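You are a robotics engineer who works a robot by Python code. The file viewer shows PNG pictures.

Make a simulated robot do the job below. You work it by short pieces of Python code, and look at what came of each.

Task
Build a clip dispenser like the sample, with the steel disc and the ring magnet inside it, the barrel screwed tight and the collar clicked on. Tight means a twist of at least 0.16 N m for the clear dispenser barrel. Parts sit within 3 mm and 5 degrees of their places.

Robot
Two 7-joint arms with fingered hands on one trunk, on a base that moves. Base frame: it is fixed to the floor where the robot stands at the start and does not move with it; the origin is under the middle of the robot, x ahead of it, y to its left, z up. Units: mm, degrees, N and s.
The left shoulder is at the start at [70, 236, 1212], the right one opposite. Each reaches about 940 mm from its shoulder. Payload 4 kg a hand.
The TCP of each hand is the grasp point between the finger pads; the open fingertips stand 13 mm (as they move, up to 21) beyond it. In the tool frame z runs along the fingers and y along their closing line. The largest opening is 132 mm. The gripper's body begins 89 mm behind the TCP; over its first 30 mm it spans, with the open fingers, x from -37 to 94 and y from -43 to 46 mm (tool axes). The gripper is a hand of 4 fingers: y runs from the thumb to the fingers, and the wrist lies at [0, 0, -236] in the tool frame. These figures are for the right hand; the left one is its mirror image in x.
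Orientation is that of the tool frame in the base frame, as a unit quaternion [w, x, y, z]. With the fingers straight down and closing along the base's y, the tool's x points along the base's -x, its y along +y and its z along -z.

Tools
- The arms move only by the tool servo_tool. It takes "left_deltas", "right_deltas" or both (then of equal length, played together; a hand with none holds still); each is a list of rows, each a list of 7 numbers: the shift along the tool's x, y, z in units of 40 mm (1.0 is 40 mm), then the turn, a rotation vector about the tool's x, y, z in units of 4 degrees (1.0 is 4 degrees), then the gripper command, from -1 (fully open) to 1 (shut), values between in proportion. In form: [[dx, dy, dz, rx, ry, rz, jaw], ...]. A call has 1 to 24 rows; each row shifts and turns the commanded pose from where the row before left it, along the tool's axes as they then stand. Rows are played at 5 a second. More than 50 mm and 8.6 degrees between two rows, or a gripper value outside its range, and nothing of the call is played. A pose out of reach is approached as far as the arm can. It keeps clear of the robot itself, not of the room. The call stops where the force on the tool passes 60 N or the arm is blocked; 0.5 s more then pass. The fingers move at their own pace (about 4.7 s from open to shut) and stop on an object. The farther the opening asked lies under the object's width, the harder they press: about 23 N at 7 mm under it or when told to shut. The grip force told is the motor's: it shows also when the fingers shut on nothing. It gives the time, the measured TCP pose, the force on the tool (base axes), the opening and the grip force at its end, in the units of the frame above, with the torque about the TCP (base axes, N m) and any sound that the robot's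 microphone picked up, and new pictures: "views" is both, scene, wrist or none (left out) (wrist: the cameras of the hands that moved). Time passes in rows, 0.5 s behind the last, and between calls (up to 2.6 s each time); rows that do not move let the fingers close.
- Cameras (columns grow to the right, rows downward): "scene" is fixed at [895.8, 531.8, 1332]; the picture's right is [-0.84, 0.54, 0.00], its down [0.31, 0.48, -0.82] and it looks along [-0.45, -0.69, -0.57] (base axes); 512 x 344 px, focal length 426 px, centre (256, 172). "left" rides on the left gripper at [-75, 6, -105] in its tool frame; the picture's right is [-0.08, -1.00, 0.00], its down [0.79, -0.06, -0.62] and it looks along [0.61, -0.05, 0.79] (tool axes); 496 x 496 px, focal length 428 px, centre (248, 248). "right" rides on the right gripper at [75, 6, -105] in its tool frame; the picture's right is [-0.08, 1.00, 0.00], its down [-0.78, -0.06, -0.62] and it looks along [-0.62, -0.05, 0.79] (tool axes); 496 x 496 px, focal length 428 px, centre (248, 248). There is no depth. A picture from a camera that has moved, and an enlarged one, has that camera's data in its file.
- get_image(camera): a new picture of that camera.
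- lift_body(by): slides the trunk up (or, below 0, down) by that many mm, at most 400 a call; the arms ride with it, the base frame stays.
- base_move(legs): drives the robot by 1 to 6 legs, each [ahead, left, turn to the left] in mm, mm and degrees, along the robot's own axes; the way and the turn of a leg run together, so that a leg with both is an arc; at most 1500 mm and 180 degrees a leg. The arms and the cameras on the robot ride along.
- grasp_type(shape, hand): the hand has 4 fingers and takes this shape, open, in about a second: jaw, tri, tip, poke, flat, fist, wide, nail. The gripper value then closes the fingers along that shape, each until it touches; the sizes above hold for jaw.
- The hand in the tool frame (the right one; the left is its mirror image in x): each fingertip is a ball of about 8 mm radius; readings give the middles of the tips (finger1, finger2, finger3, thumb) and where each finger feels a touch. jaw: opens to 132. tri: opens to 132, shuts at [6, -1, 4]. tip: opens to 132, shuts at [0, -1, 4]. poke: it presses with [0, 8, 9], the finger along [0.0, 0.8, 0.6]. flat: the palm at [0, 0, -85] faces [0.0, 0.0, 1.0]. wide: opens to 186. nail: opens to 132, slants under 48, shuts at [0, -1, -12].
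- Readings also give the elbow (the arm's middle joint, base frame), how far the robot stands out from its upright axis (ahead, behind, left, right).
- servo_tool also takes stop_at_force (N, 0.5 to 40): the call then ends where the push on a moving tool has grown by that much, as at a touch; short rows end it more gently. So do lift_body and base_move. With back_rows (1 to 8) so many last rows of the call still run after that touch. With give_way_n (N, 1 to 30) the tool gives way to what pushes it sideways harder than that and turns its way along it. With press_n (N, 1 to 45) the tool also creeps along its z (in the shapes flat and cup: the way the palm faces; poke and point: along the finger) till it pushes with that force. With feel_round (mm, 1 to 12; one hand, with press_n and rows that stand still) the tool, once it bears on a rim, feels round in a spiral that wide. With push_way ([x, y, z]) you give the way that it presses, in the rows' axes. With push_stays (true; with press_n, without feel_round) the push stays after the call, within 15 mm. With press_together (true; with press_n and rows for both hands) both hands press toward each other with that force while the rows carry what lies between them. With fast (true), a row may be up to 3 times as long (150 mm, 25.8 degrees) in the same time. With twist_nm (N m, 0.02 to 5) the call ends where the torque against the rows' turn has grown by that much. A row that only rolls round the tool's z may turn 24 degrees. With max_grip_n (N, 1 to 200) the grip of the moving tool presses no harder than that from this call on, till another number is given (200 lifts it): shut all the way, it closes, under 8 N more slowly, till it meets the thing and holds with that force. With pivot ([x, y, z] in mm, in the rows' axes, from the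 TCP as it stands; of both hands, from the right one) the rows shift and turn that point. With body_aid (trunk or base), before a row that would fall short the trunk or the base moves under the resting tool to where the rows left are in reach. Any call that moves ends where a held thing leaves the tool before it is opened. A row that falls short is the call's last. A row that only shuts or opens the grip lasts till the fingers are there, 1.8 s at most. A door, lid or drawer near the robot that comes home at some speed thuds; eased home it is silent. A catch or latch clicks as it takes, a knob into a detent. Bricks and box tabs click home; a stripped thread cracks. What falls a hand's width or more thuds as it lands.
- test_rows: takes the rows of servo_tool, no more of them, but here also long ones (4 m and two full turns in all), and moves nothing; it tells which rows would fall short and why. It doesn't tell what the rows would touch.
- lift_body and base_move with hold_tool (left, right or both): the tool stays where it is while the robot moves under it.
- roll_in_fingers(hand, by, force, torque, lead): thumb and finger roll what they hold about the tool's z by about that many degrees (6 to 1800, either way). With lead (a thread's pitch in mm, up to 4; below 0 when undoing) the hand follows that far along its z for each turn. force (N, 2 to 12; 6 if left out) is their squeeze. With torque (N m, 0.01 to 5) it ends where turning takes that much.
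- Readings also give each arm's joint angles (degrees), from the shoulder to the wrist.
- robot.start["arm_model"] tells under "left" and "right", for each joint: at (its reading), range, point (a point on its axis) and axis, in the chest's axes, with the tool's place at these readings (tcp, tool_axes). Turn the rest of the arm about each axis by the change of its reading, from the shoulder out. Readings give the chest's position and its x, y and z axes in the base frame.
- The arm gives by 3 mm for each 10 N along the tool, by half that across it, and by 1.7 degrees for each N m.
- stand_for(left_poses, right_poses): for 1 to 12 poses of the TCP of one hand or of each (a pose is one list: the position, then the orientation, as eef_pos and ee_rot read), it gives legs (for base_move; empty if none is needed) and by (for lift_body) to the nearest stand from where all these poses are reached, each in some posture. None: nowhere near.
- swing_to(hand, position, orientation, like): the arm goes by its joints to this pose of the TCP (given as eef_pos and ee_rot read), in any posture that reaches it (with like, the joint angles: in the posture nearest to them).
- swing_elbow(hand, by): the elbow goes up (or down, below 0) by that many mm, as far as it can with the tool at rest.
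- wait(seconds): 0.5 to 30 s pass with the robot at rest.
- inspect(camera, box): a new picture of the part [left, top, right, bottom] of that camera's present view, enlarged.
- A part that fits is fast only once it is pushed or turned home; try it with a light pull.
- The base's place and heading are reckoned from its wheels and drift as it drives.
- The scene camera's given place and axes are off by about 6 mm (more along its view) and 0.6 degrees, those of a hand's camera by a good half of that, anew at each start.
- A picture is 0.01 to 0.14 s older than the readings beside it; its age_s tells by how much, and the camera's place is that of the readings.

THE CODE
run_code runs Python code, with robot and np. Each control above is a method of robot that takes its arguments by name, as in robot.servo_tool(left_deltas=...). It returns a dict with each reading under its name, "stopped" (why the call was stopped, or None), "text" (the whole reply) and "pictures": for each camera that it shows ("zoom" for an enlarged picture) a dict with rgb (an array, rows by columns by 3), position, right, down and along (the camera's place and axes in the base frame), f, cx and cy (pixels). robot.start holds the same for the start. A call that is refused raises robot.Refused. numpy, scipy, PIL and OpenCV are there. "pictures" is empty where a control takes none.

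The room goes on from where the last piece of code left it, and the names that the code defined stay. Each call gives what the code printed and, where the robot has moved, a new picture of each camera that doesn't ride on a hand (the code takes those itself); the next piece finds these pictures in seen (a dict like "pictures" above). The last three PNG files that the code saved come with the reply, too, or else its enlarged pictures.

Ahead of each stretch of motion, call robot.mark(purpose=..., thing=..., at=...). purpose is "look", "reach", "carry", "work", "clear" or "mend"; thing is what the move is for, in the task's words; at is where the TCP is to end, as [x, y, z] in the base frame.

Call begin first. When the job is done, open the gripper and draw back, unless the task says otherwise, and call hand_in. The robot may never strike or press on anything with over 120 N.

Request:
begin()

```text
The code runs in /workdir/runs/start0.
time_s: 0.0
left_eef_pos: [448.7, 183.0, 1068.4]
left_ee_rot: [-0.001, 0.0, 1.0, 0.0]
left_wrist_force: [1.1, 0.3, 0.1]
left_wrist_torque: [-0.02, 0.02, 0.0]
left_grip_width: 131.7
left_finger_force: 0.1
left_shape: jaw
left_fingertips: [[-22.9, 73.9, 4.2], [0.0, 73.9, 5.5], [23.3, 74.3, 5.4], [0.3, -75.9, 3.7]]
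left_joint angles: [129.1, 39.7, -107.2, 118.5, -83.7, 29.9, -104.0]
left_elbow: [300.1, 434.8, 1386.6]
right_eef_pos: [432.7, -219.2, 1053.9]
right_ee_rot: [-0.001, 0.0, 1.0, 0.0]
right_wrist_force: [0.3, -0.8, -0.6]
right_wrist_torque: [-0.02, 0.0, 0.0]
right_grip_width: 131.9
right_finger_force: 0.1
right_shape: jaw
right_fingertips: [[22.6, 74.1, 5.2], [0.1, 73.6, 5.3], [-22.1, 74.2, 5.1], [0.7, -75.7, 4.5]]
right_joint angles: [130.3, 46.1, -109.7, 123.6, -83.7, 28.2, 74.3]
right_elbow: [275.8, -465.1, 1374.5]
trunk travel left (down, up): [-692.0, 248.0]
robot x, y, heading: [-4.4, -0.7, -0.2]
stands out: [550.0, 288.0, 509.0, 541.0]
chest position: [3.7, -0.4, 1210.8]
chest axes: [[1.0, 0.0, -0.0032], [0.0, 1.0, 0.0001], [0.0032, -0.0001, 1.0]]
at 0 s; pictures: scene
```

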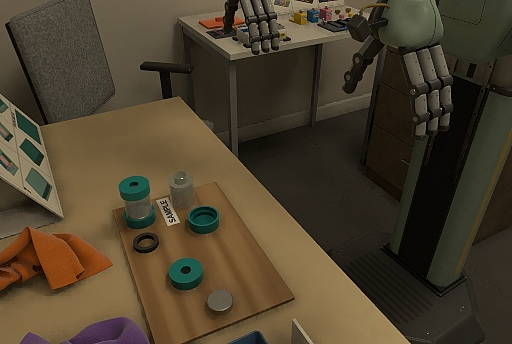

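```python
from PIL import Image
import json
print(robot.start.keys())
print(robot.start['arm_model'])
def save(p,name,scale=1):
    im=Image.fromarray(p['rgb'])
    if scale!=1: im=im.resize((int(im.width*scale),int(im.height*scale)),Image.LANCZOS)
    im.save(name)
r=robot.inspect(camera='scene',box=[100,160,260,330]); save(r['pictures']['zoom'],'z1.png')
print(r['text'], r['pictures']['zoom']['rgb'].shape)
l=robot.get_image(camera='left'); save(l['pictures']['left'],'l.png')
rr=robot.get_image(camera='right'); save(rr['pictures']['right'],'r.png')
print({k:v for k,v in r['pictures']['zoom'].items() if k!='rgb'})
```

```text
dict_keys(['stopped', 'text', 'time_s', 'left_eef_pos', 'left_ee_rot', 'left_wrist_force', 'left_wrist_torque', 'left_grip_width', 'left_finger_force', 'left_shape', 'left_fingertips', 'left_joint angles', 'left_elbow', 'right_eef_pos', 'right_ee_rot', 'right_wrist_force', 'right_wrist_torque', 'right_grip_width', 'right_finger_force', 'right_shape', 'right_fingertips', 'right_joint angles', 'right_elbow', 'trunk travel left (down, up)', 'robot x, y, heading', 'stands out', 'chest position', 'chest axes', 'pictures', 'arm_model'])
{'left': {'at': [129.07, 39.72, -107.18, 118.52, -83.69, 29.89, -104.01], 'range': [[-66.0, 170.0], [-23.0, 147.0], [-147.0, 147.0], [2.0, 144.0], [-84.0, 84.0], [-115.0, 115.0], [-172.0, 172.0]], 'point': [[66.1, 162.4, 0.5], [66.1, 235.7, 0.5], [128.2, 302.3, 51.2], [293.8, 434.6, 174.4], [402.8, 174.8, 163.9], [441.1, 184.3, 96.1], [441.3, 184.3, 41.1]], 'axis': [[0.0, -1.0, 0.0001], [-0.6327, 0.0001, 0.7744], [-0.5957, -0.6391, -0.4866], [0.4583, 0.2271, -0.8593], [-0.8384, -0.2106, -0.5028], [-0.2429, 0.97, -0.0012], [-0.0053, -0.0001, 1.0]], 'slides': [False, False, False, False, False, False, False], 'tcp': [442.3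, 184.3, -140.3], 'tool_axes': [[-1.0, -0.0008, -0.0053], [-0.0008, 1.0, 0.0], [0.0053, 0.0001, -1.0]]}, 'right': {'at': [130.33, 46.13, -109.67, 123.62, -83.7, 28.21, 74.28], 'range': [[-66.0, 170.0], [-23.0, 147.0], [-147.0, 147.0], [2.0, 144.0], [-84.0, 84.0], [-115.0, 115.0], [-172.0, 172.0]], 'point': [[66.1, -162.1, 0.5], [66.1, -235.3, 0.5], [121.0, -310.5, 47.4], [272.2, -465.3, 162.7], [388.5, -208.7, 151.0], [424.5, -218.8, 82.1], [424.8, -218.8, 27.1]], 'axis': [[0.0, -1.0, 0.0001], [0.6496, -0.0001, -0.7603], [0.5269, -0.7209, 0.4503], [-0.4272, 0.2334, 0.8735], [0.8456, -0.239, 0.4774], [0.2713, 0.9625, 0.0012], [0.0054, -0.0003, -1.0]], 'slides': [False, False, False, False, False, False, False], 'tcp': [425.8, -218.8, -154.3], 'tool_axes': [[-1.0, 0.0004, -0.0054], [0.0004, 1.0, -0.0003], [0.0054, -0.0003, -1.0]]}}
2.02 times; it has an f, cx and cy of its own (344, 512, 3)
{'position': array([ 895.8,  531.8, 1332. ]), 'right': array([-0.8406,  0.5417,  0.    ]), 'down': array([ 0.3085,  0.4787, -0.822 ]), 'along': array([-0.4453, -0.691 , -0.5694]), 'f': 861.6, 'cx': 409.8, 'cy': 24.3, 'age_s': 0.044}
at 0 s; pictures: z1.png, l.png, r.png
```

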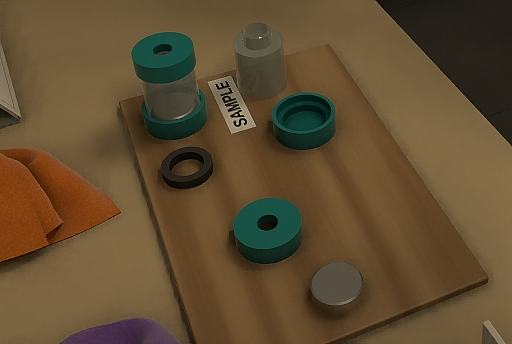

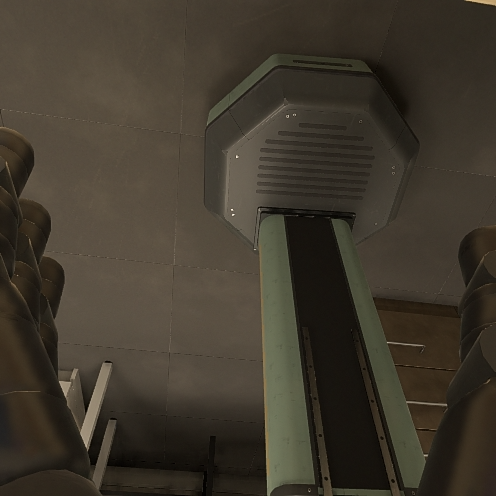

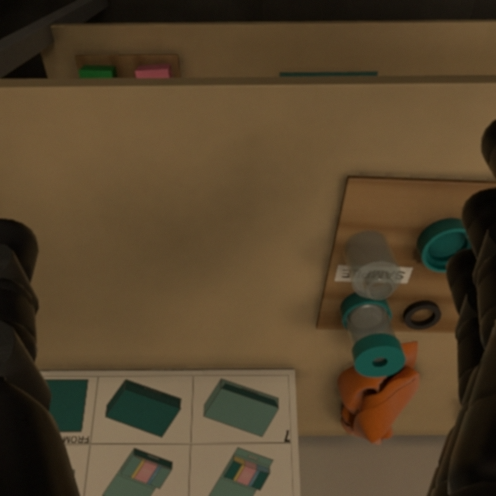

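```python
def insp(cam,box,name,scale=1):
    r=robot.inspect(camera=cam,box=[int(b) for b in box]); p=r['pictures']['zoom']; save(p,name,scale); return p
pa=insp('scene',[110,165,206,230],'z1.png',2)
pb=insp('scene',[125,200,225,267],'z2.png',2)
pc=insp('scene',[155,252,245,318],'z3.png',2)
```

```text
at 0 s; pictures: z1.png, z2.png, z3.png
```

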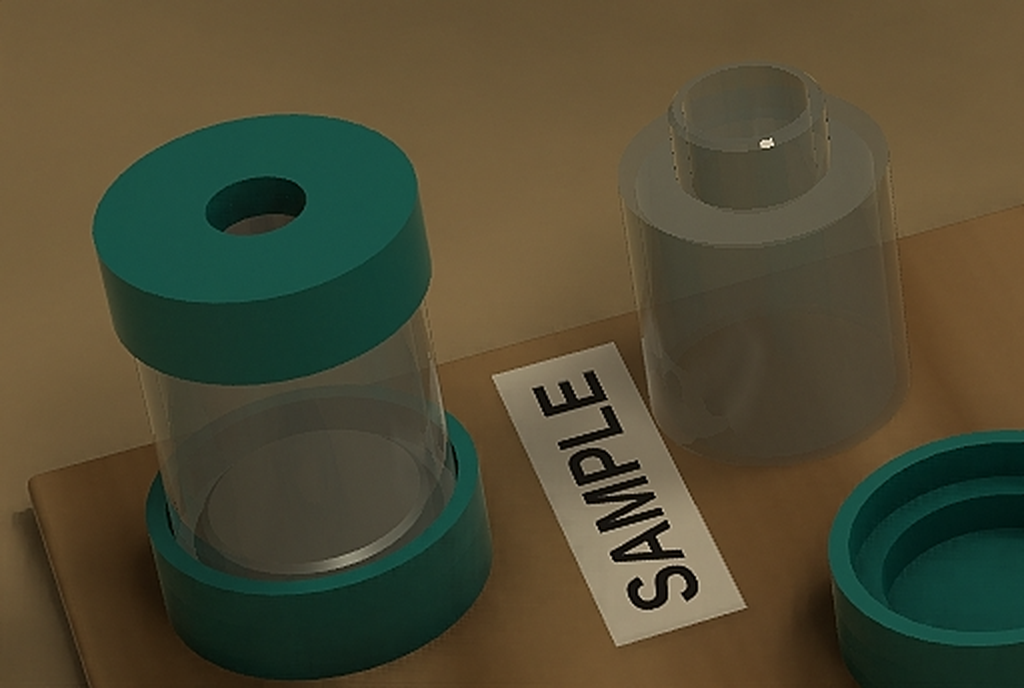

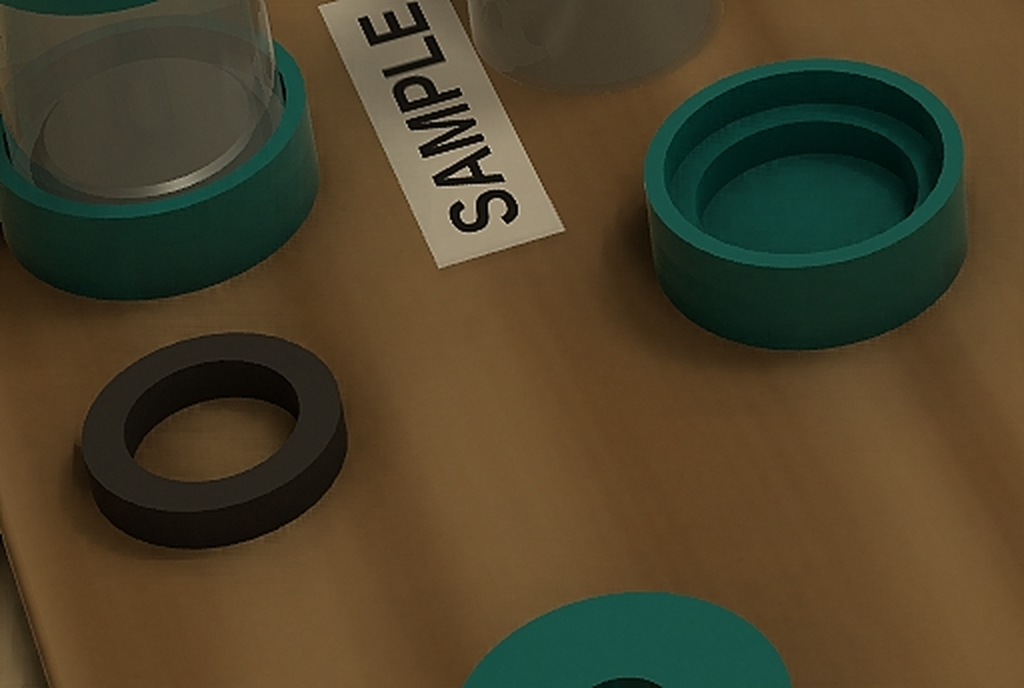

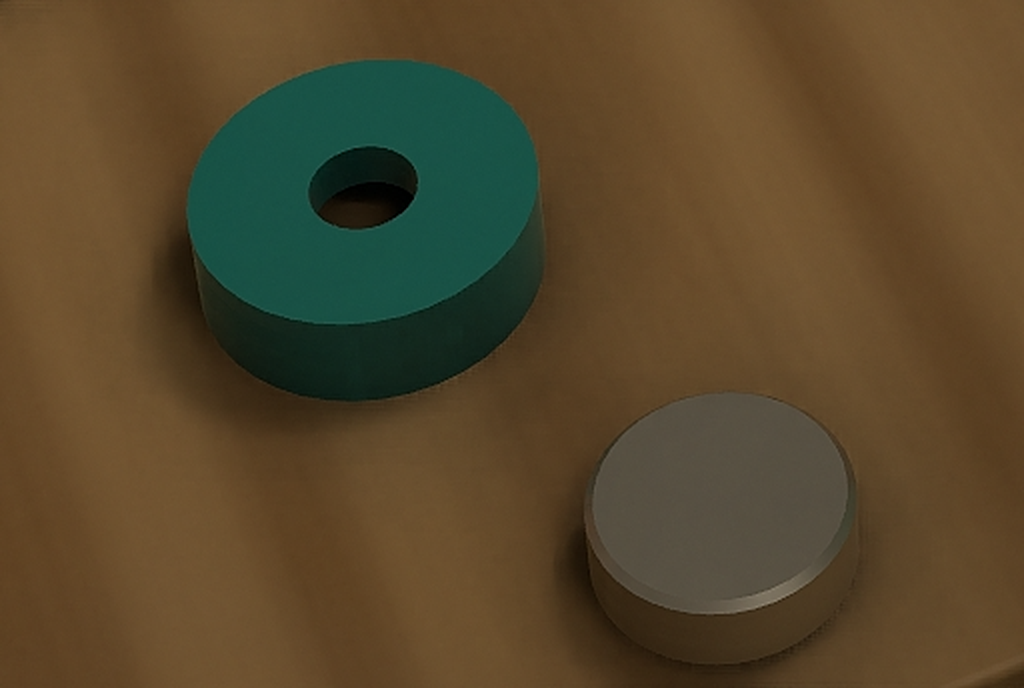

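```python
pd=insp('right',[320,210,490,380],'z1.png',2)
pe=insp('right',[30,350,310,496],'z2.png',2)
pf=insp('scene',[0,85,130,230],'z3.png',2)
print({k:v for k,v in pd.items() if k!='rgb'})
```

```text
{'position': array([ 359. , -213.9, 1160.1]), 'right': array([ 0.0792,  0.9969, -0.    ]), 'down': array([ 0.7853, -0.0624,  0.6159]), 'along': array([ 0.614 , -0.0488, -0.7878]), 'f': 1248.7, 'cx': -210.1, 'cy': 110.9, 'age_s': 0.047}
at 0 s; pictures: z1.png, z2.png, z3.png
```

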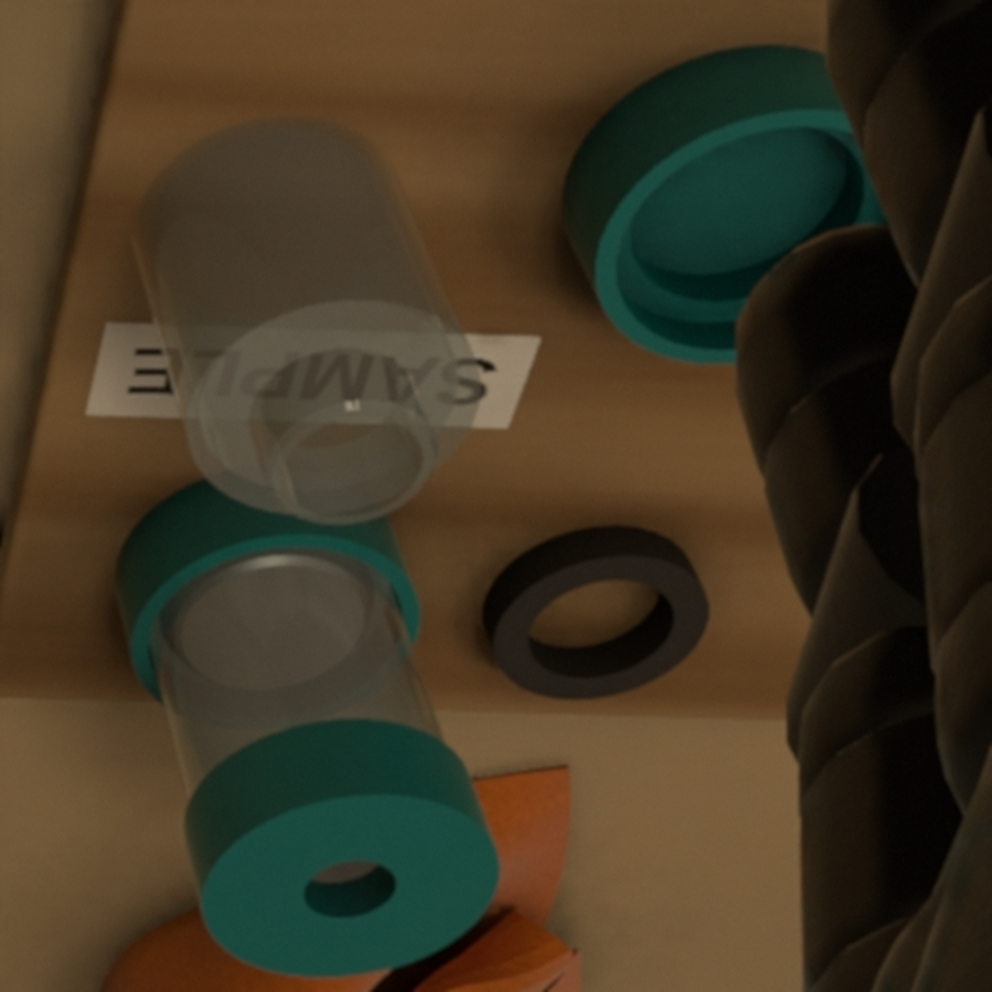

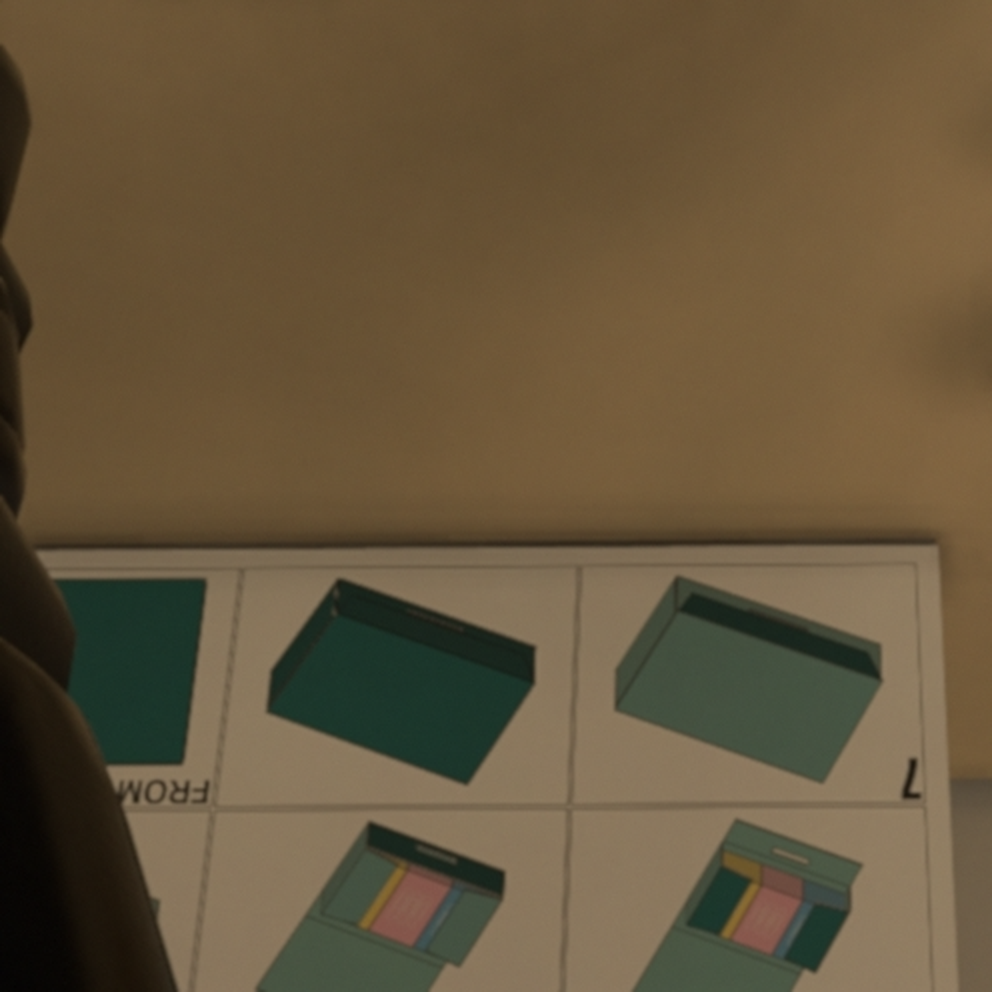

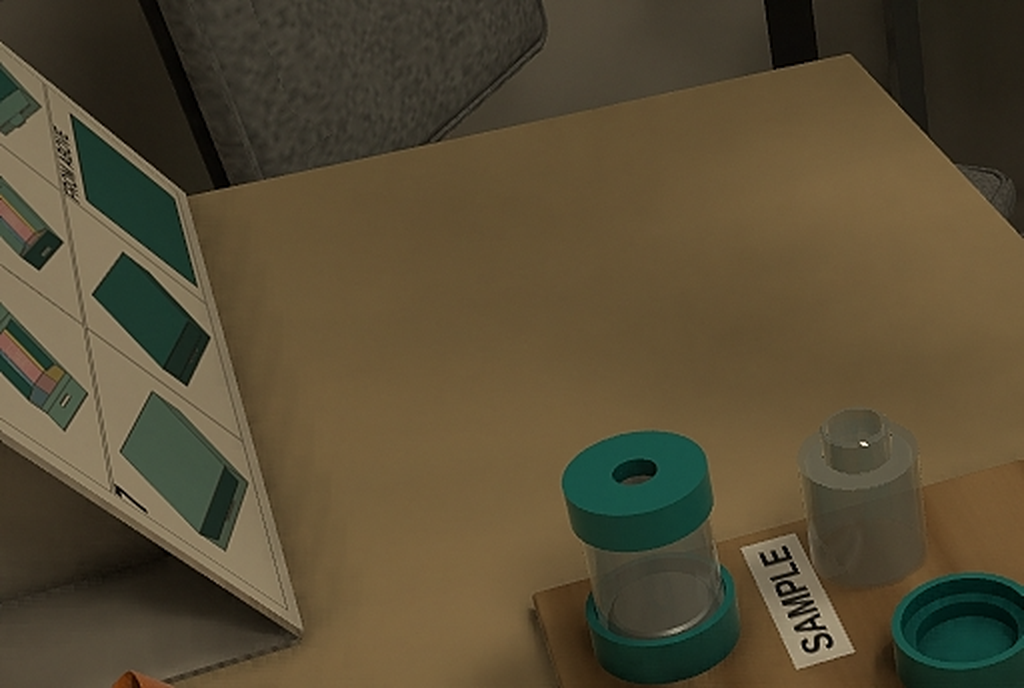

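```python
def ray(p,u,v,s=1):
    u=u/s;v=v/s
    d=np.array(p['along'])+np.array(p['right'])*(u-p['cx'])/p['f']+np.array(p['down'])*(v-p['cy'])/p['f']
    return np.array(p['position'],float),d/np.linalg.norm(d)
def tri(*rays):
    A=np.zeros((3,3));b=np.zeros(3)
    for o,d in rays:
        M=np.eye(3)-np.outer(d,d);A+=M;b+=M@o
    x=np.linalg.solve(A,b)
    return x,[round(float(np.linalg.norm(np.cross(x-o,d))),1) for o,d in rays]
def onz(p,u,v,z,s=1):
    o,d=ray(p,u,v,s);return o+d*(z-o[2])/d[2]
def proj(p,X,s=1):
    X=np.atleast_2d(X)-np.array(p['position'])
    z=X@np.array(p['along'])
    return np.stack([p['cx']+p['f']*(X@np.array(p['right']))/z,p['cy']+p['f']*(X@np.array(p['down']))/z],1)*s
np.set_printoptions(precision=2,suppress=True)
for a,b in [((612,342),(106,323)),((492,375),(86,414)),((747,608),(541,337)),((617,646),(510,429)),((256,206),(350,889)),((749,108),(353,460))]:
    print(tri(ray(pa,*a,2),ray(pd,*b,2)))
print('ring',tri(ray(pb,212,421,2),ray(pd,600,627,2)))
```

```text
(array([ 676.59, -138.76,  795.98]), [1.3, 1.3])
(array([ 699.9 , -141.51,  796.07]), [1.3, 1.3])
(array([686.78, -54.98, 795.61]), [1.0, 1.0])
(array([710.41, -57.54, 796.04]), [1.1, 1.1])
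(array([ 745.81, -104.46,  877.15]), [1.2, 1.2])
(array([ 654.27, -109.78,  859.68]), [1.2, 1.2])
ring (array([761.58, -33.77, 803.51]), [1.2, 1.2])
at 0 s; pictures: none, as the robot has not moved
```

```python
S={}
S['base']=insp('scene',[174,199,234,239],'z1.png',2)
S['barrel']=insp('scene',[148,167,215,212],'z2.png',2)
S['sample']=insp('scene',[94,172,182,231],'z3.png',2)
```

```text
at 0 s; pictures: z1.png, z2.png, z3.png
```

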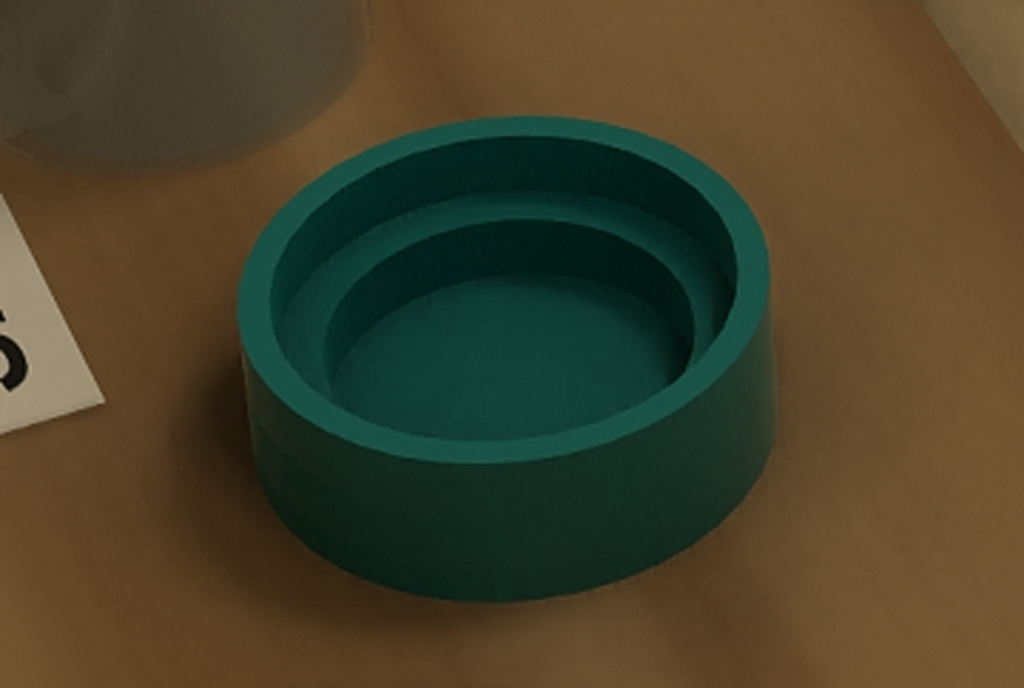

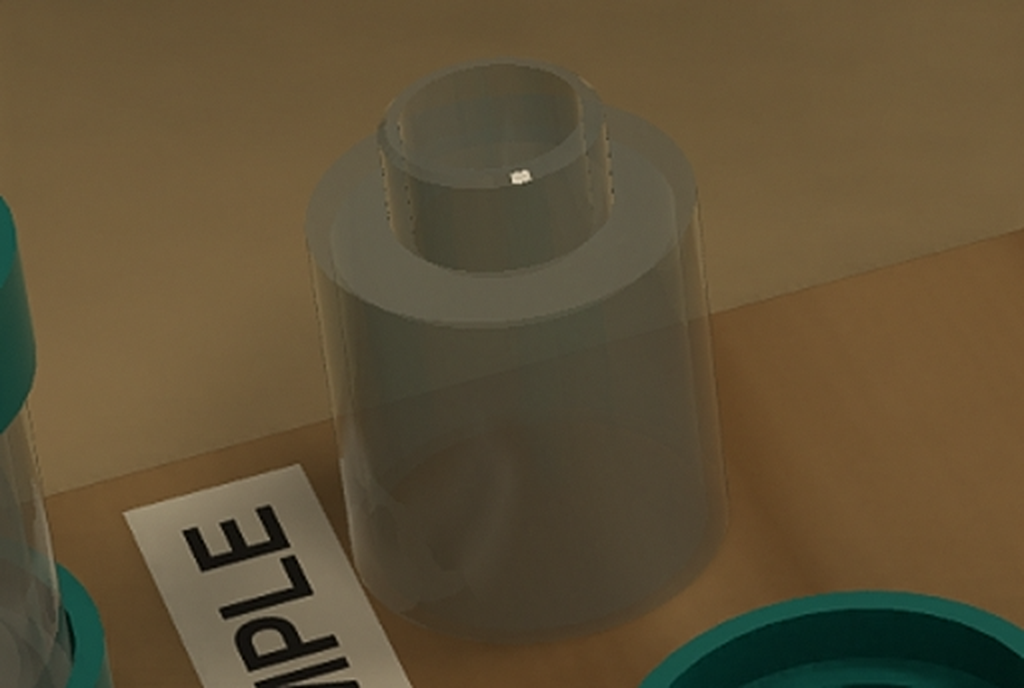

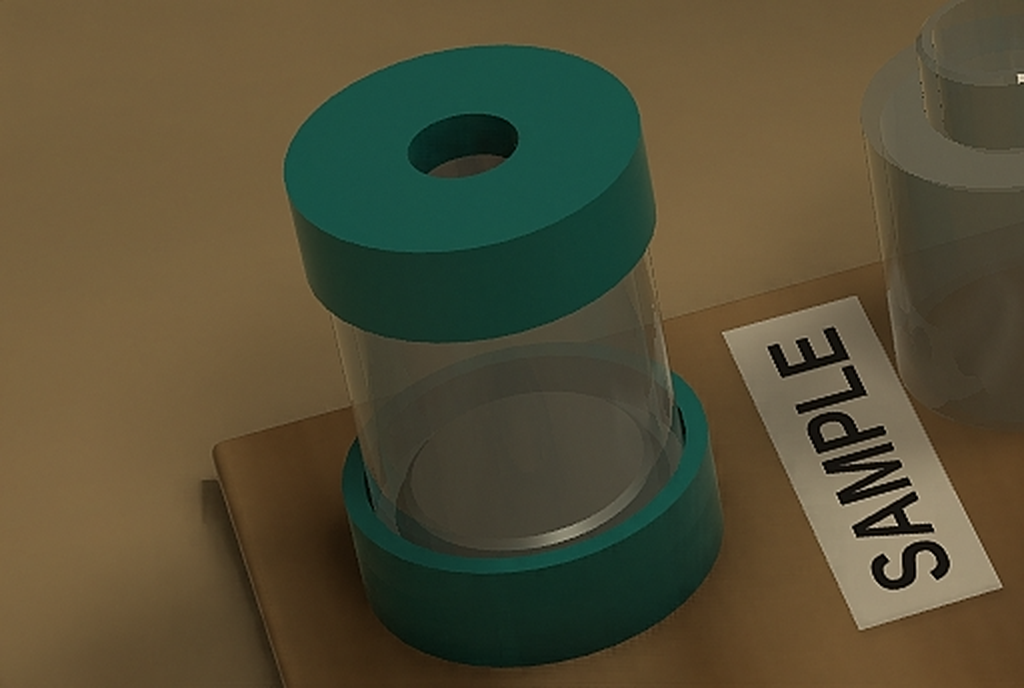

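```python
from scipy.optimize import least_squares
from scipy import ndimage as ndi
from PIL import ImageDraw
ZB=795.8
def fitstack(p,circs,s=2,z0=None,fixed={}):
    # circs: list of (rname,zname,points); zname 'b' = board
    z0=ZB if z0 is None else z0
    names=[]
    for rn,zn,_ in circs:
        for n in (rn,zn):
            if n!='b' and n not in names and n not in fixed: names.append(n)
    c0=np.mean([onz(p,u,v,z0+10,s) for u,v in circs[0][2]],0)
    def f(x):
        d=dict(zip(names,x[2:]));d['b']=0;d.update(fixed);res=[]
        for rn,zn,pts in circs:
            for u,v in pts:
                q=onz(p,u,v,z0+d[zn],s);res.append(np.hypot(q[0]-x[0],q[1]-x[1])-d[rn])
        return res
    o=least_squares(f,[c0[0],c0[1]]+[20.]*len(names))
    return o.x[:2],{k:round(float(v),2) for k,v in zip(names,o.x[2:])},round(float(np.std(o.fun)),2)
print('base',fitstack(S['base'],[('R','H',[(238,310),(525,116),(770,272),(480,463),(300,418),(700,388),(330,172)]),('R','b',[(495,602),(330,556),(700,540)]),('r1','H',[(271,305),(525,136),(738,275),(480,441)]),('r1','h1',[(525,191),(350,250),(680,232)]),('r2','h1',[(525,219),(325,350),(694,330),(400,252)]),('r2','h2',[(525,274),(400,306),(650,310)])]))
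print('barrel',fitstack(S['barrel'],[('R','H',[(306,225),(480,328),(697,195),(380,311),(620,292)]),('R','b',[(530,645),(400,617),(680,598)]),('rn','Hn',[(378,135),(500,59),(606,115),(485,189)]),('rn','H',[(490,273),(420,257),(580,247)])]))
print('sample',fitstack(S['sample'],[('Rb','Hb',[(343,490),(490,573),(709,435),(400,556),(650,522)]),('Rb','b',[(520,667),(400,640),(680,600)]),('Rc','H',[(285,170),(500,45),(640,120),(420,252),(560,214)]),('Rc','hc',[(440,343),(340,318),(620,284)]),('rh','H',[(408,152),(472,113),(519,139),(455,178)])]))
print('ring',fitstack(pb,[('R','H',[(82,445),(235,332),(342,405),(190,511)]),('R','b',[(195,548),(120,528),(310,503)]),('r','H',[(124,436),(228,360),(299,408),(197,482)])]))
print('collar',fitstack(pc,[('R','H',[(187,212),(385,59),(539,172),(340,324)]),('R','b',[(355,401),(250,373),(490,350)]),('r','H',[(308,194),(370,146),(418,183),(356,229)])]))
print('disc',fitstack(pc,[('r','H',[(594,500),(728,393),(848,490),(715,600)]),('R','b',[(720,664),(630,632),(820,622)]),('R','h',[(585,510),(716,614),(858,500)])]))
```

```text
base (array([650.34, -28.21]), {'R': 28.75, 'H': 19.84, 'r1': 25.27, 'h1': 11.6, 'r2': 20.7, 'h2': 33.52}, 1.78)
barrel (array([ 655.21, -110.89]), {'R': 24.88, 'H': 51.41, 'rn': 14.06, 'Hn': 64.61}, 0.24)
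sample (array([ 746.38, -105.91]), {'Rb': 28.81, 'Hb': 19.59, 'Rc': 26.64, 'H': 81.77, 'hc': 63.8, 'rh': 8.42}, 0.31)
ring (array([762.35, -34.77]), {'R': 21.93, 'H': 8.32, 'r': 14.87}, 0.19)
collar (array([734.6 ,  73.08]), {'R': 26.88, 'H': 17.11, 'r': 8.42}, 0.12)
disc (array([714.5 , 150.34]), {'r': 18.36, 'H': 12.13, 'R': 19.66, 'h': 10.71}, 0.18)
at 0 s; pictures: none, as the robot has not moved
```

```python
from scipy.spatial.transform import Rotation as Rot
for h2 in (2,3,4):
    print('base',h2,fitstack(S['base'],[('R','H',[(238,310),(525,116),(770,272),(480,463),(300,418),(700,388),(330,172)]),('R','b',[(495,602),(330,556),(700,540)]),('r1','H',[(271,305),(525,136),(738,275),(480,441)]),('r1','h1',[(525,191),(350,250),(680,232)]),('r2','h1',[(525,219),(325,350),(694,330),(400,252)]),('r2','h2',[(525,274),(400,306),(650,310)])],fixed={'h2':h2}))
pr0=rr['pictures']['right']; ps0=robot.start['pictures']['scene']; pl0=l['pictures']['left']
print('table edge',onz(pr0,100,86,786),onz(pr0,400,83,786),onz(ps0,180,97,786),onz(ps0,408,343,786))
print('board',[onz(ps0,u,v,ZB) for u,v in [(112,210),(216,182),(294,298)]])
print('robot base front',onz(pl0,320,55,100),onz(pl0,320,70,200))
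def Rdown(yaw): # tool down, yaw ccw (deg) from the start orientation
    return Rot.from_euler('z',yaw,degrees=True)*Rot.from_quat([0,1,0,0])
def q_of(R):
    q=R.as_quat();return [float(q[3]),float(q[0]),float(q[1]),float(q[2])]
def R_of(q): return Rot.from_quat([q[1],q[2],q[3],q[0]])
poses=[[714,150,808]+q_of(Rdown(66)),[650,-28,830]+q_of(Rdown(66)),[655,-111,840]+q_of(Rdown(0)),[762,-35,806]+q_of(Rdown(66)),[735,73,810]+q_of(Rdown(66)),[650,-28,930]+q_of(Rdown(66))]
print(robot.stand_for(right_poses=poses)['text'])
insp('scene',[200,240,356,344],'z1.png',2)
insp('right',[0,0,250,250],'z2.png',1.5)
insp('scene',[300,0,512,150],'z3.png',2)
```

```text
base 2 (array([650.16, -29.37]), {'R': 29.04, 'H': 18.89, 'r1': 25.35, 'h1': 10.57, 'r2': 20.77}, 0.46)
base 3 (array([650.37, -28.89]), {'R': 28.89, 'H': 19.33, 'r1': 25.27, 'h1': 11.17, 'r2': 20.48}, 0.34)
base 4 (array([650.59, -28.41]), {'R': 28.74, 'H': 19.77, 'r1': 25.18, 'h1': 11.78, 'r2': 20.18}, 0.29)
table edge [ 465.04 -349.45  786.  ] [482.84 -93.74 786.  ] [ 446.26 -589.49  786.  ] [518.56 346.43 786.  ]
board [array([ 784.44, -161.83,  795.8 ]), array([ 568.74, -133.68,  795.8 ]), array([612.72, 201.23, 795.8 ])]
robot base front [273.92   2.22 100.  ] [266.9   14.08 200.  ]
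legs: [[225.0, 75.0, 0.0]]
by: 0.0
at 0 s; pictures: scene, z1.png, z2.png, z3.png
```

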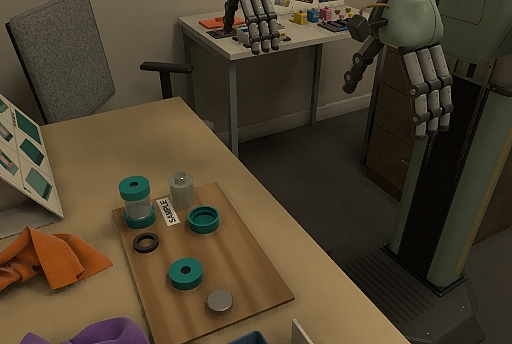

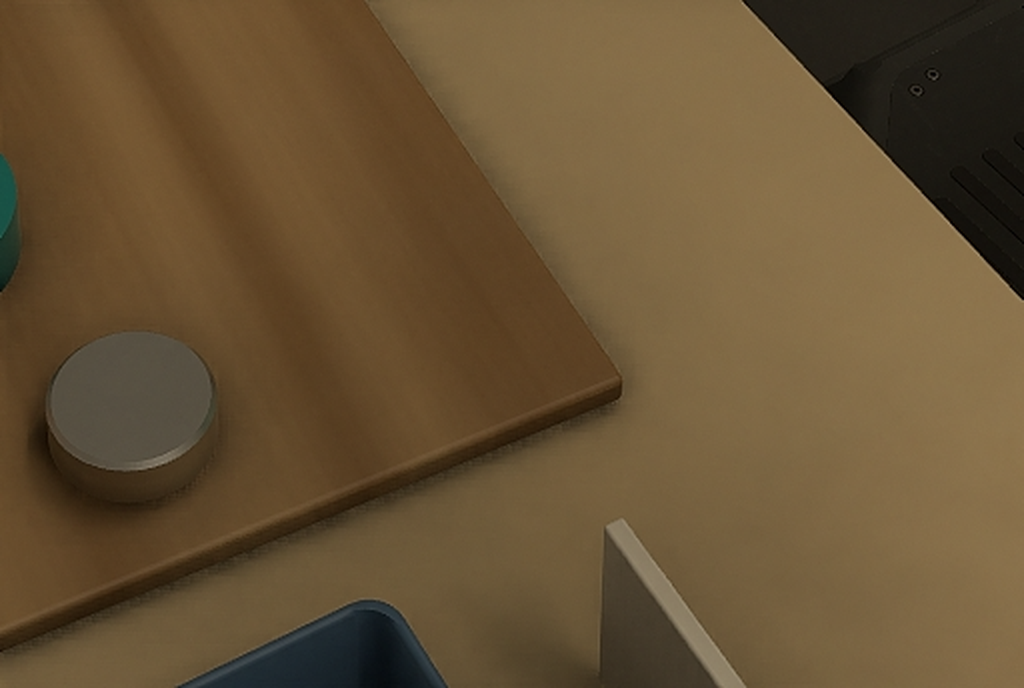

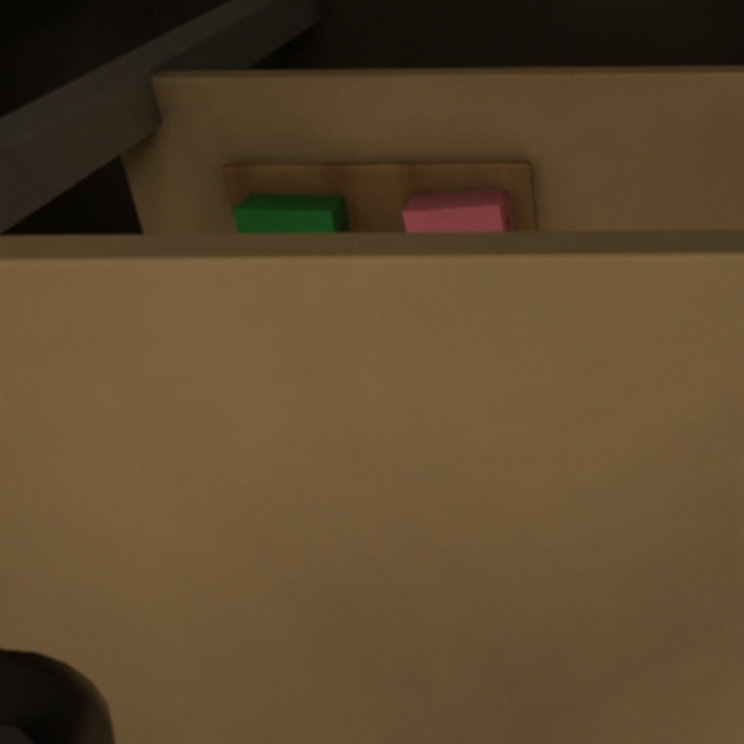

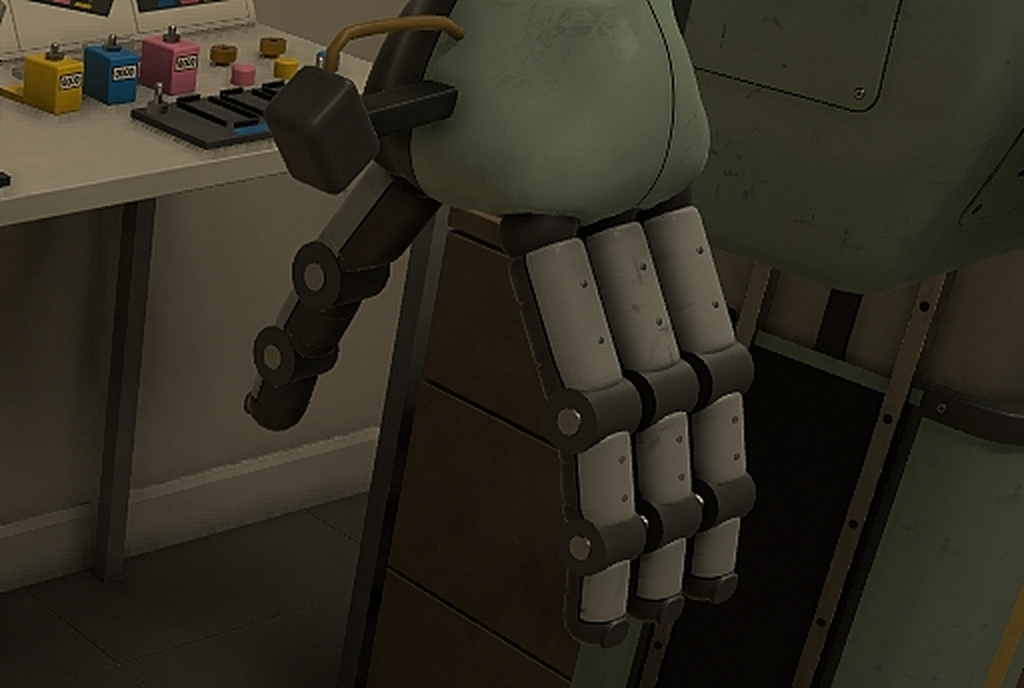

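```python
foot=onz(pr0,322/2.976,10/2.976,0);print('leg foot',foot)
for z in (200,300,400,500,600): print(z,onz(pr0,155/2.976,72/2.976,z),onz(pr0,480,20,z))
AM=robot.start['arm_model']
def fk(side,q,all=False):
    m=AM[side];R=np.eye(3);t=np.zeros(3);P=[]
    for i in range(7):
        p=np.array(m['point'][i]);a=np.array(m['axis'][i]);P.append(R@p+t)
        Ri=Rot.from_rotvec(a*np.radians(q[i]-m['at'][i])).as_matrix()
        t=t+R@(p-Ri@p);R=R@Ri
    out=(R@np.array(m['tcp'])+t,R@np.array(m['tool_axes']).T)
    return out+(np.array(P),) if all else out
def ik(side,pos,R,chest,yawb=0,q0=None):
    m=AM[side];lo,hi=np.array(m['range']).T
    Rb=Rot.from_euler('z',yawb,degrees=True)
    pl=Rb.inv().apply(np.array(pos,float)-chest);Rl=(Rb.inv()*R).as_matrix()
    q0=np.clip(m['at'] if q0 is None else q0,lo+.1,hi-.1)
    def f(q):
        p,Rq=fk(side,q)
        return np.r_[p-pl,300*Rot.from_matrix(Rq@Rl.T).as_rotvec(),0.01*(q-q0)]
    o=least_squares(f,q0,bounds=(lo,hi));return o.x,round(float(np.linalg.norm(o.fun[:6])),1)
for ch in ([180,150,1211],[180,200,1211],[180,200,1130],[160,200,1130]):
    print(ch)
    for P in poses:
        q,e=ik('right',P[:3],R_of(P[3:]),np.array(ch));print('  ',P[:3],q.round(0),e,(fk('right',q,True)[2][3]+ch).round(0))
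```

```text
leg foot [ 500.74 -558.68    0.  ]
200 [ 503.55 -622.64  200.  ] [564.28 237.64 200.  ]
300 [ 488.5  -580.07  300.  ] [542.9  190.61 300.  ]
400 [ 473.44 -537.5   400.  ] [521.52 143.58 400.  ]
500 [ 458.39 -494.92  500.  ] [500.14  96.55 500.  ]
600 [ 443.33 -452.35  600.  ] [478.76  49.52 600.  ]
[180, 150, 1211]
   [714, 150, 808] [ 103.    0. -128.   83.  -54.   17.   18.] 0.0 [ 589.  -64. 1269.]
   [650, -28, 830] [ 107.   32. -127.  112.  -60.    4.    9.] 0.0 [ 545. -251. 1284.]
   [655, -111, 840] [ 106.   46. -124.  111.  -66.    3.   62.] 0.0 [ 500. -318. 1269.]
   [762, -35, 806] [ 105.   21. -135.   85.  -51.   17.   -1.] 0.0 [ 573. -187. 1276.]
   [735, 73, 810] [ 104.   10. -130.   86.  -53.   16.   10.] 0.0 [ 587. -122. 1274.]
   [650, -28, 930] [ 117.   35. -120.  116.  -68.   14.   11.] 0.0 [ 518. -265. 1335.]
[180, 200, 1211]
   [714, 150, 808] [ 103.    8. -128.   88.  -54.   14.   15.] 0.0 [ 589.  -59. 1272.]
   [650, -28, 830] [ 108.   40. -129.  112.  -60.    3.    3.] 0.0 [ 521. -238. 1283.]
   [655, -111, 840] [ 108.   52. -127.  110.  -66.    3.   55.] 0.0 [ 472. -295. 1267.]
   [762, -35, 806] [ 106.   26. -137.   86.  -51.   17.   -6.] 0.0 [ 562. -169. 1278.]
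   [735, 73, 810] [ 104.   17. -131.   89.  -53.   14.    6.] 0.0 [ 580. -113. 1277.]
   [650, -28, 930] [ 119.   43. -123.  116.  -70.   13.    4.] 0.0 [ 494. -251. 1330.]
[180, 200, 1130]
   [714, 150, 808] [ 111.   11. -123.   93.  -60.   20.   15.] 0.0 [ 575.  -73. 1241.]
   [650, -28, 830] [ 117.   42. -124.  116.  -68.   11.    4.] 0.0 [ 499. -249. 1240.]
   [655, -111, 840] [ 118.   54. -123.  113.  -75.   11.   56.] 0.0 [ 454. -301. 1220.]
   [762, -35, 806] [ 114.   28. -134.   90.  -58.   22.   -7.] 0.0 [ 543. -181. 1241.]
   [735, 73, 810] [ 113.   19. -127.   93.  -60.   20.    6.] 0.0 [ 564. -127. 1243.]
   [650, -28, 930] [ 127.   43. -119.  116.  -77.   23.    3.] 0.0 [ 472. -252. 1285.]
[160, 200, 1130]
   [714, 150, 808] [ 111.    9. -126.   88.  -59.   22.   13.] 0.0 [ 556.  -63. 1241.]
   [650, -28, 830] [ 117.   40. -125.  112.  -67.   13.    2.] 0.0 [ 486. -239. 1243.]
   [655, -111, 840] [ 117.   51. -123.  108.  -74.   12.   54.] 0.0 [ 445. -291. 1223.]
   [762, -35, 806] [ 114.   25. -136.   85.  -56.   25.   -8.] 0.0 [ 531. -164. 1242.]
   [735, 73, 810] [ 112.   17. -129.   89.  -58.   22.    4.] 0.0 [ 547. -113. 1243.]
   [650, -28, 930] [ 127.   41. -120.  111.  -76.   24.    0.] 0.0 [ 460. -241. 1288.]
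at 0 s; pictures: none, as the robot has not moved
```

```python
robot.mark(purpose='reach',thing='steel disc',at=[714,150,810])
st=robot.base_move(legs=[[180,170,0]])
print(st['text'])
r=robot.get_image(camera='right'); pr1=r['pictures']['right']; save(pr1,'r.png',2)
```

```text
time_s: 2.3
left_eef_pos: [626.9, 359.2, 1069.1]
left_ee_rot: [-0.002, -0.003, 1.0, -0.001]
left_wrist_force: [-0.5, 0.2, 0.5]
left_wrist_torque: [0.02, -0.04, 0.0]
left_grip_width: 131.7
left_finger_force: 0.0
left_shape: jaw
left_fingertips: [[-22.9, 73.9, 4.2], [0.0, 73.9, 5.5], [23.3, 74.3, 5.4], [0.3, -75.9, 3.7]]
left_joint angles: [129.0, 39.7, -107.2, 118.4, -83.7, 29.9, -104.1]
left_elbow: [470.7, 608.0, 1384.9]
right_eef_pos: [612.5, -45.5, 1054.2]
right_ee_rot: [-0.001, -0.002, 1.0, 0.0]
right_wrist_force: [-0.7, 0.6, -0.1]
right_wrist_torque: [-0.02, 0.0, 0.01]
right_grip_width: 131.9
right_finger_force: 0.2
right_shape: jaw
right_fingertips: [[22.6, 74.1, 5.2], [0.1, 73.6, 5.3], [-22.1, 74.2, 5.1], [0.7, -75.7, 4.5]]
right_joint angles: [130.3, 46.0, -109.7, 123.5, -83.7, 28.3, 74.2]
right_elbow: [456.6, -293.6, 1374.0]
trunk travel left (down, up): [-692.0, 248.0]
robot x, y, heading: [176.1, 173.6, 0.3]
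stands out: [551.0, 288.0, 509.0, 540.0]
chest position: [182.2, 171.0, 1211.4]
chest axes: [[1.0, 0.0043, -0.004], [-0.0043, 1.0, -0.0005], [0.004, 0.0005, 1.0]]
at 2 s; pictures: scene, r.png
```

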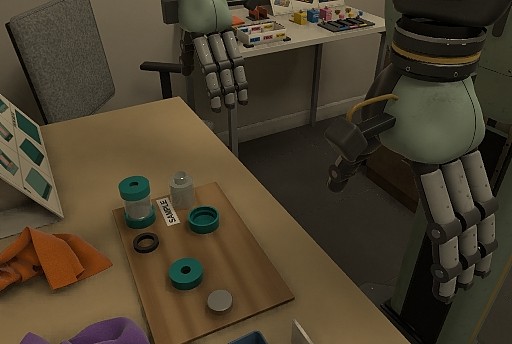

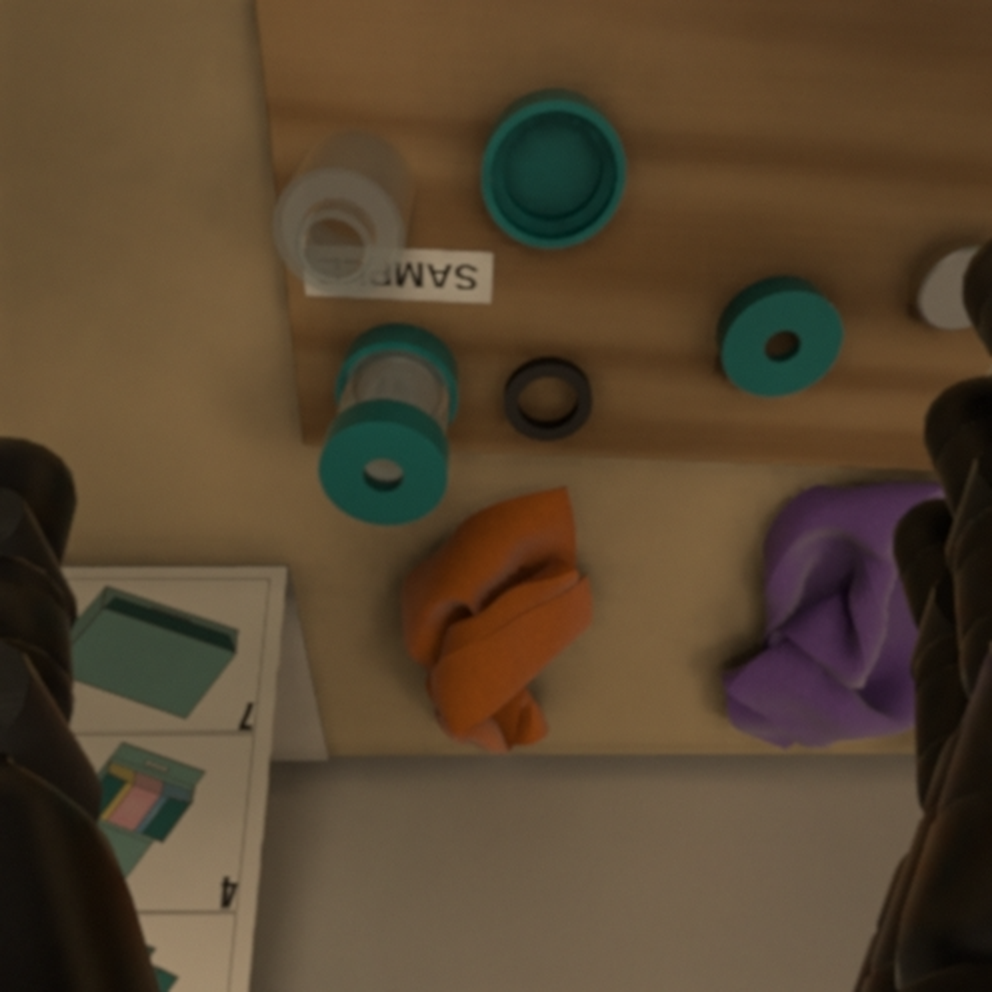

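```python
V1={'st':st}
V1['base']=insp('right',[230,35,330,135],'z1.png',2)
V1['ring']=insp('right',[150,115,310,275],'z2.png',2)
V1['collar']=insp('right',[345,125,435,215],'z3.png',2)
print({k:v for k,v in V1['base'].items() if k!='rgb'}, st['right_eef_pos'],st['right_ee_rot'])
```

```text
{'position': array([ 539.3,  -40.4, 1159.6]), 'right': array([ 0.07,  1.  , -0.  ]), 'down': array([ 0.79, -0.06,  0.61]), 'along': array([ 0.61, -0.05, -0.79]), 'f': 2122.9, 'cx': 89.3, 'cy': 1056.5, 'age_s': 0.04} [612.5, -45.5, 1054.2] [-0.001, -0.002, 1.0, 0.0]
at 2 s; pictures: z1.png, z2.png, z3.png
```

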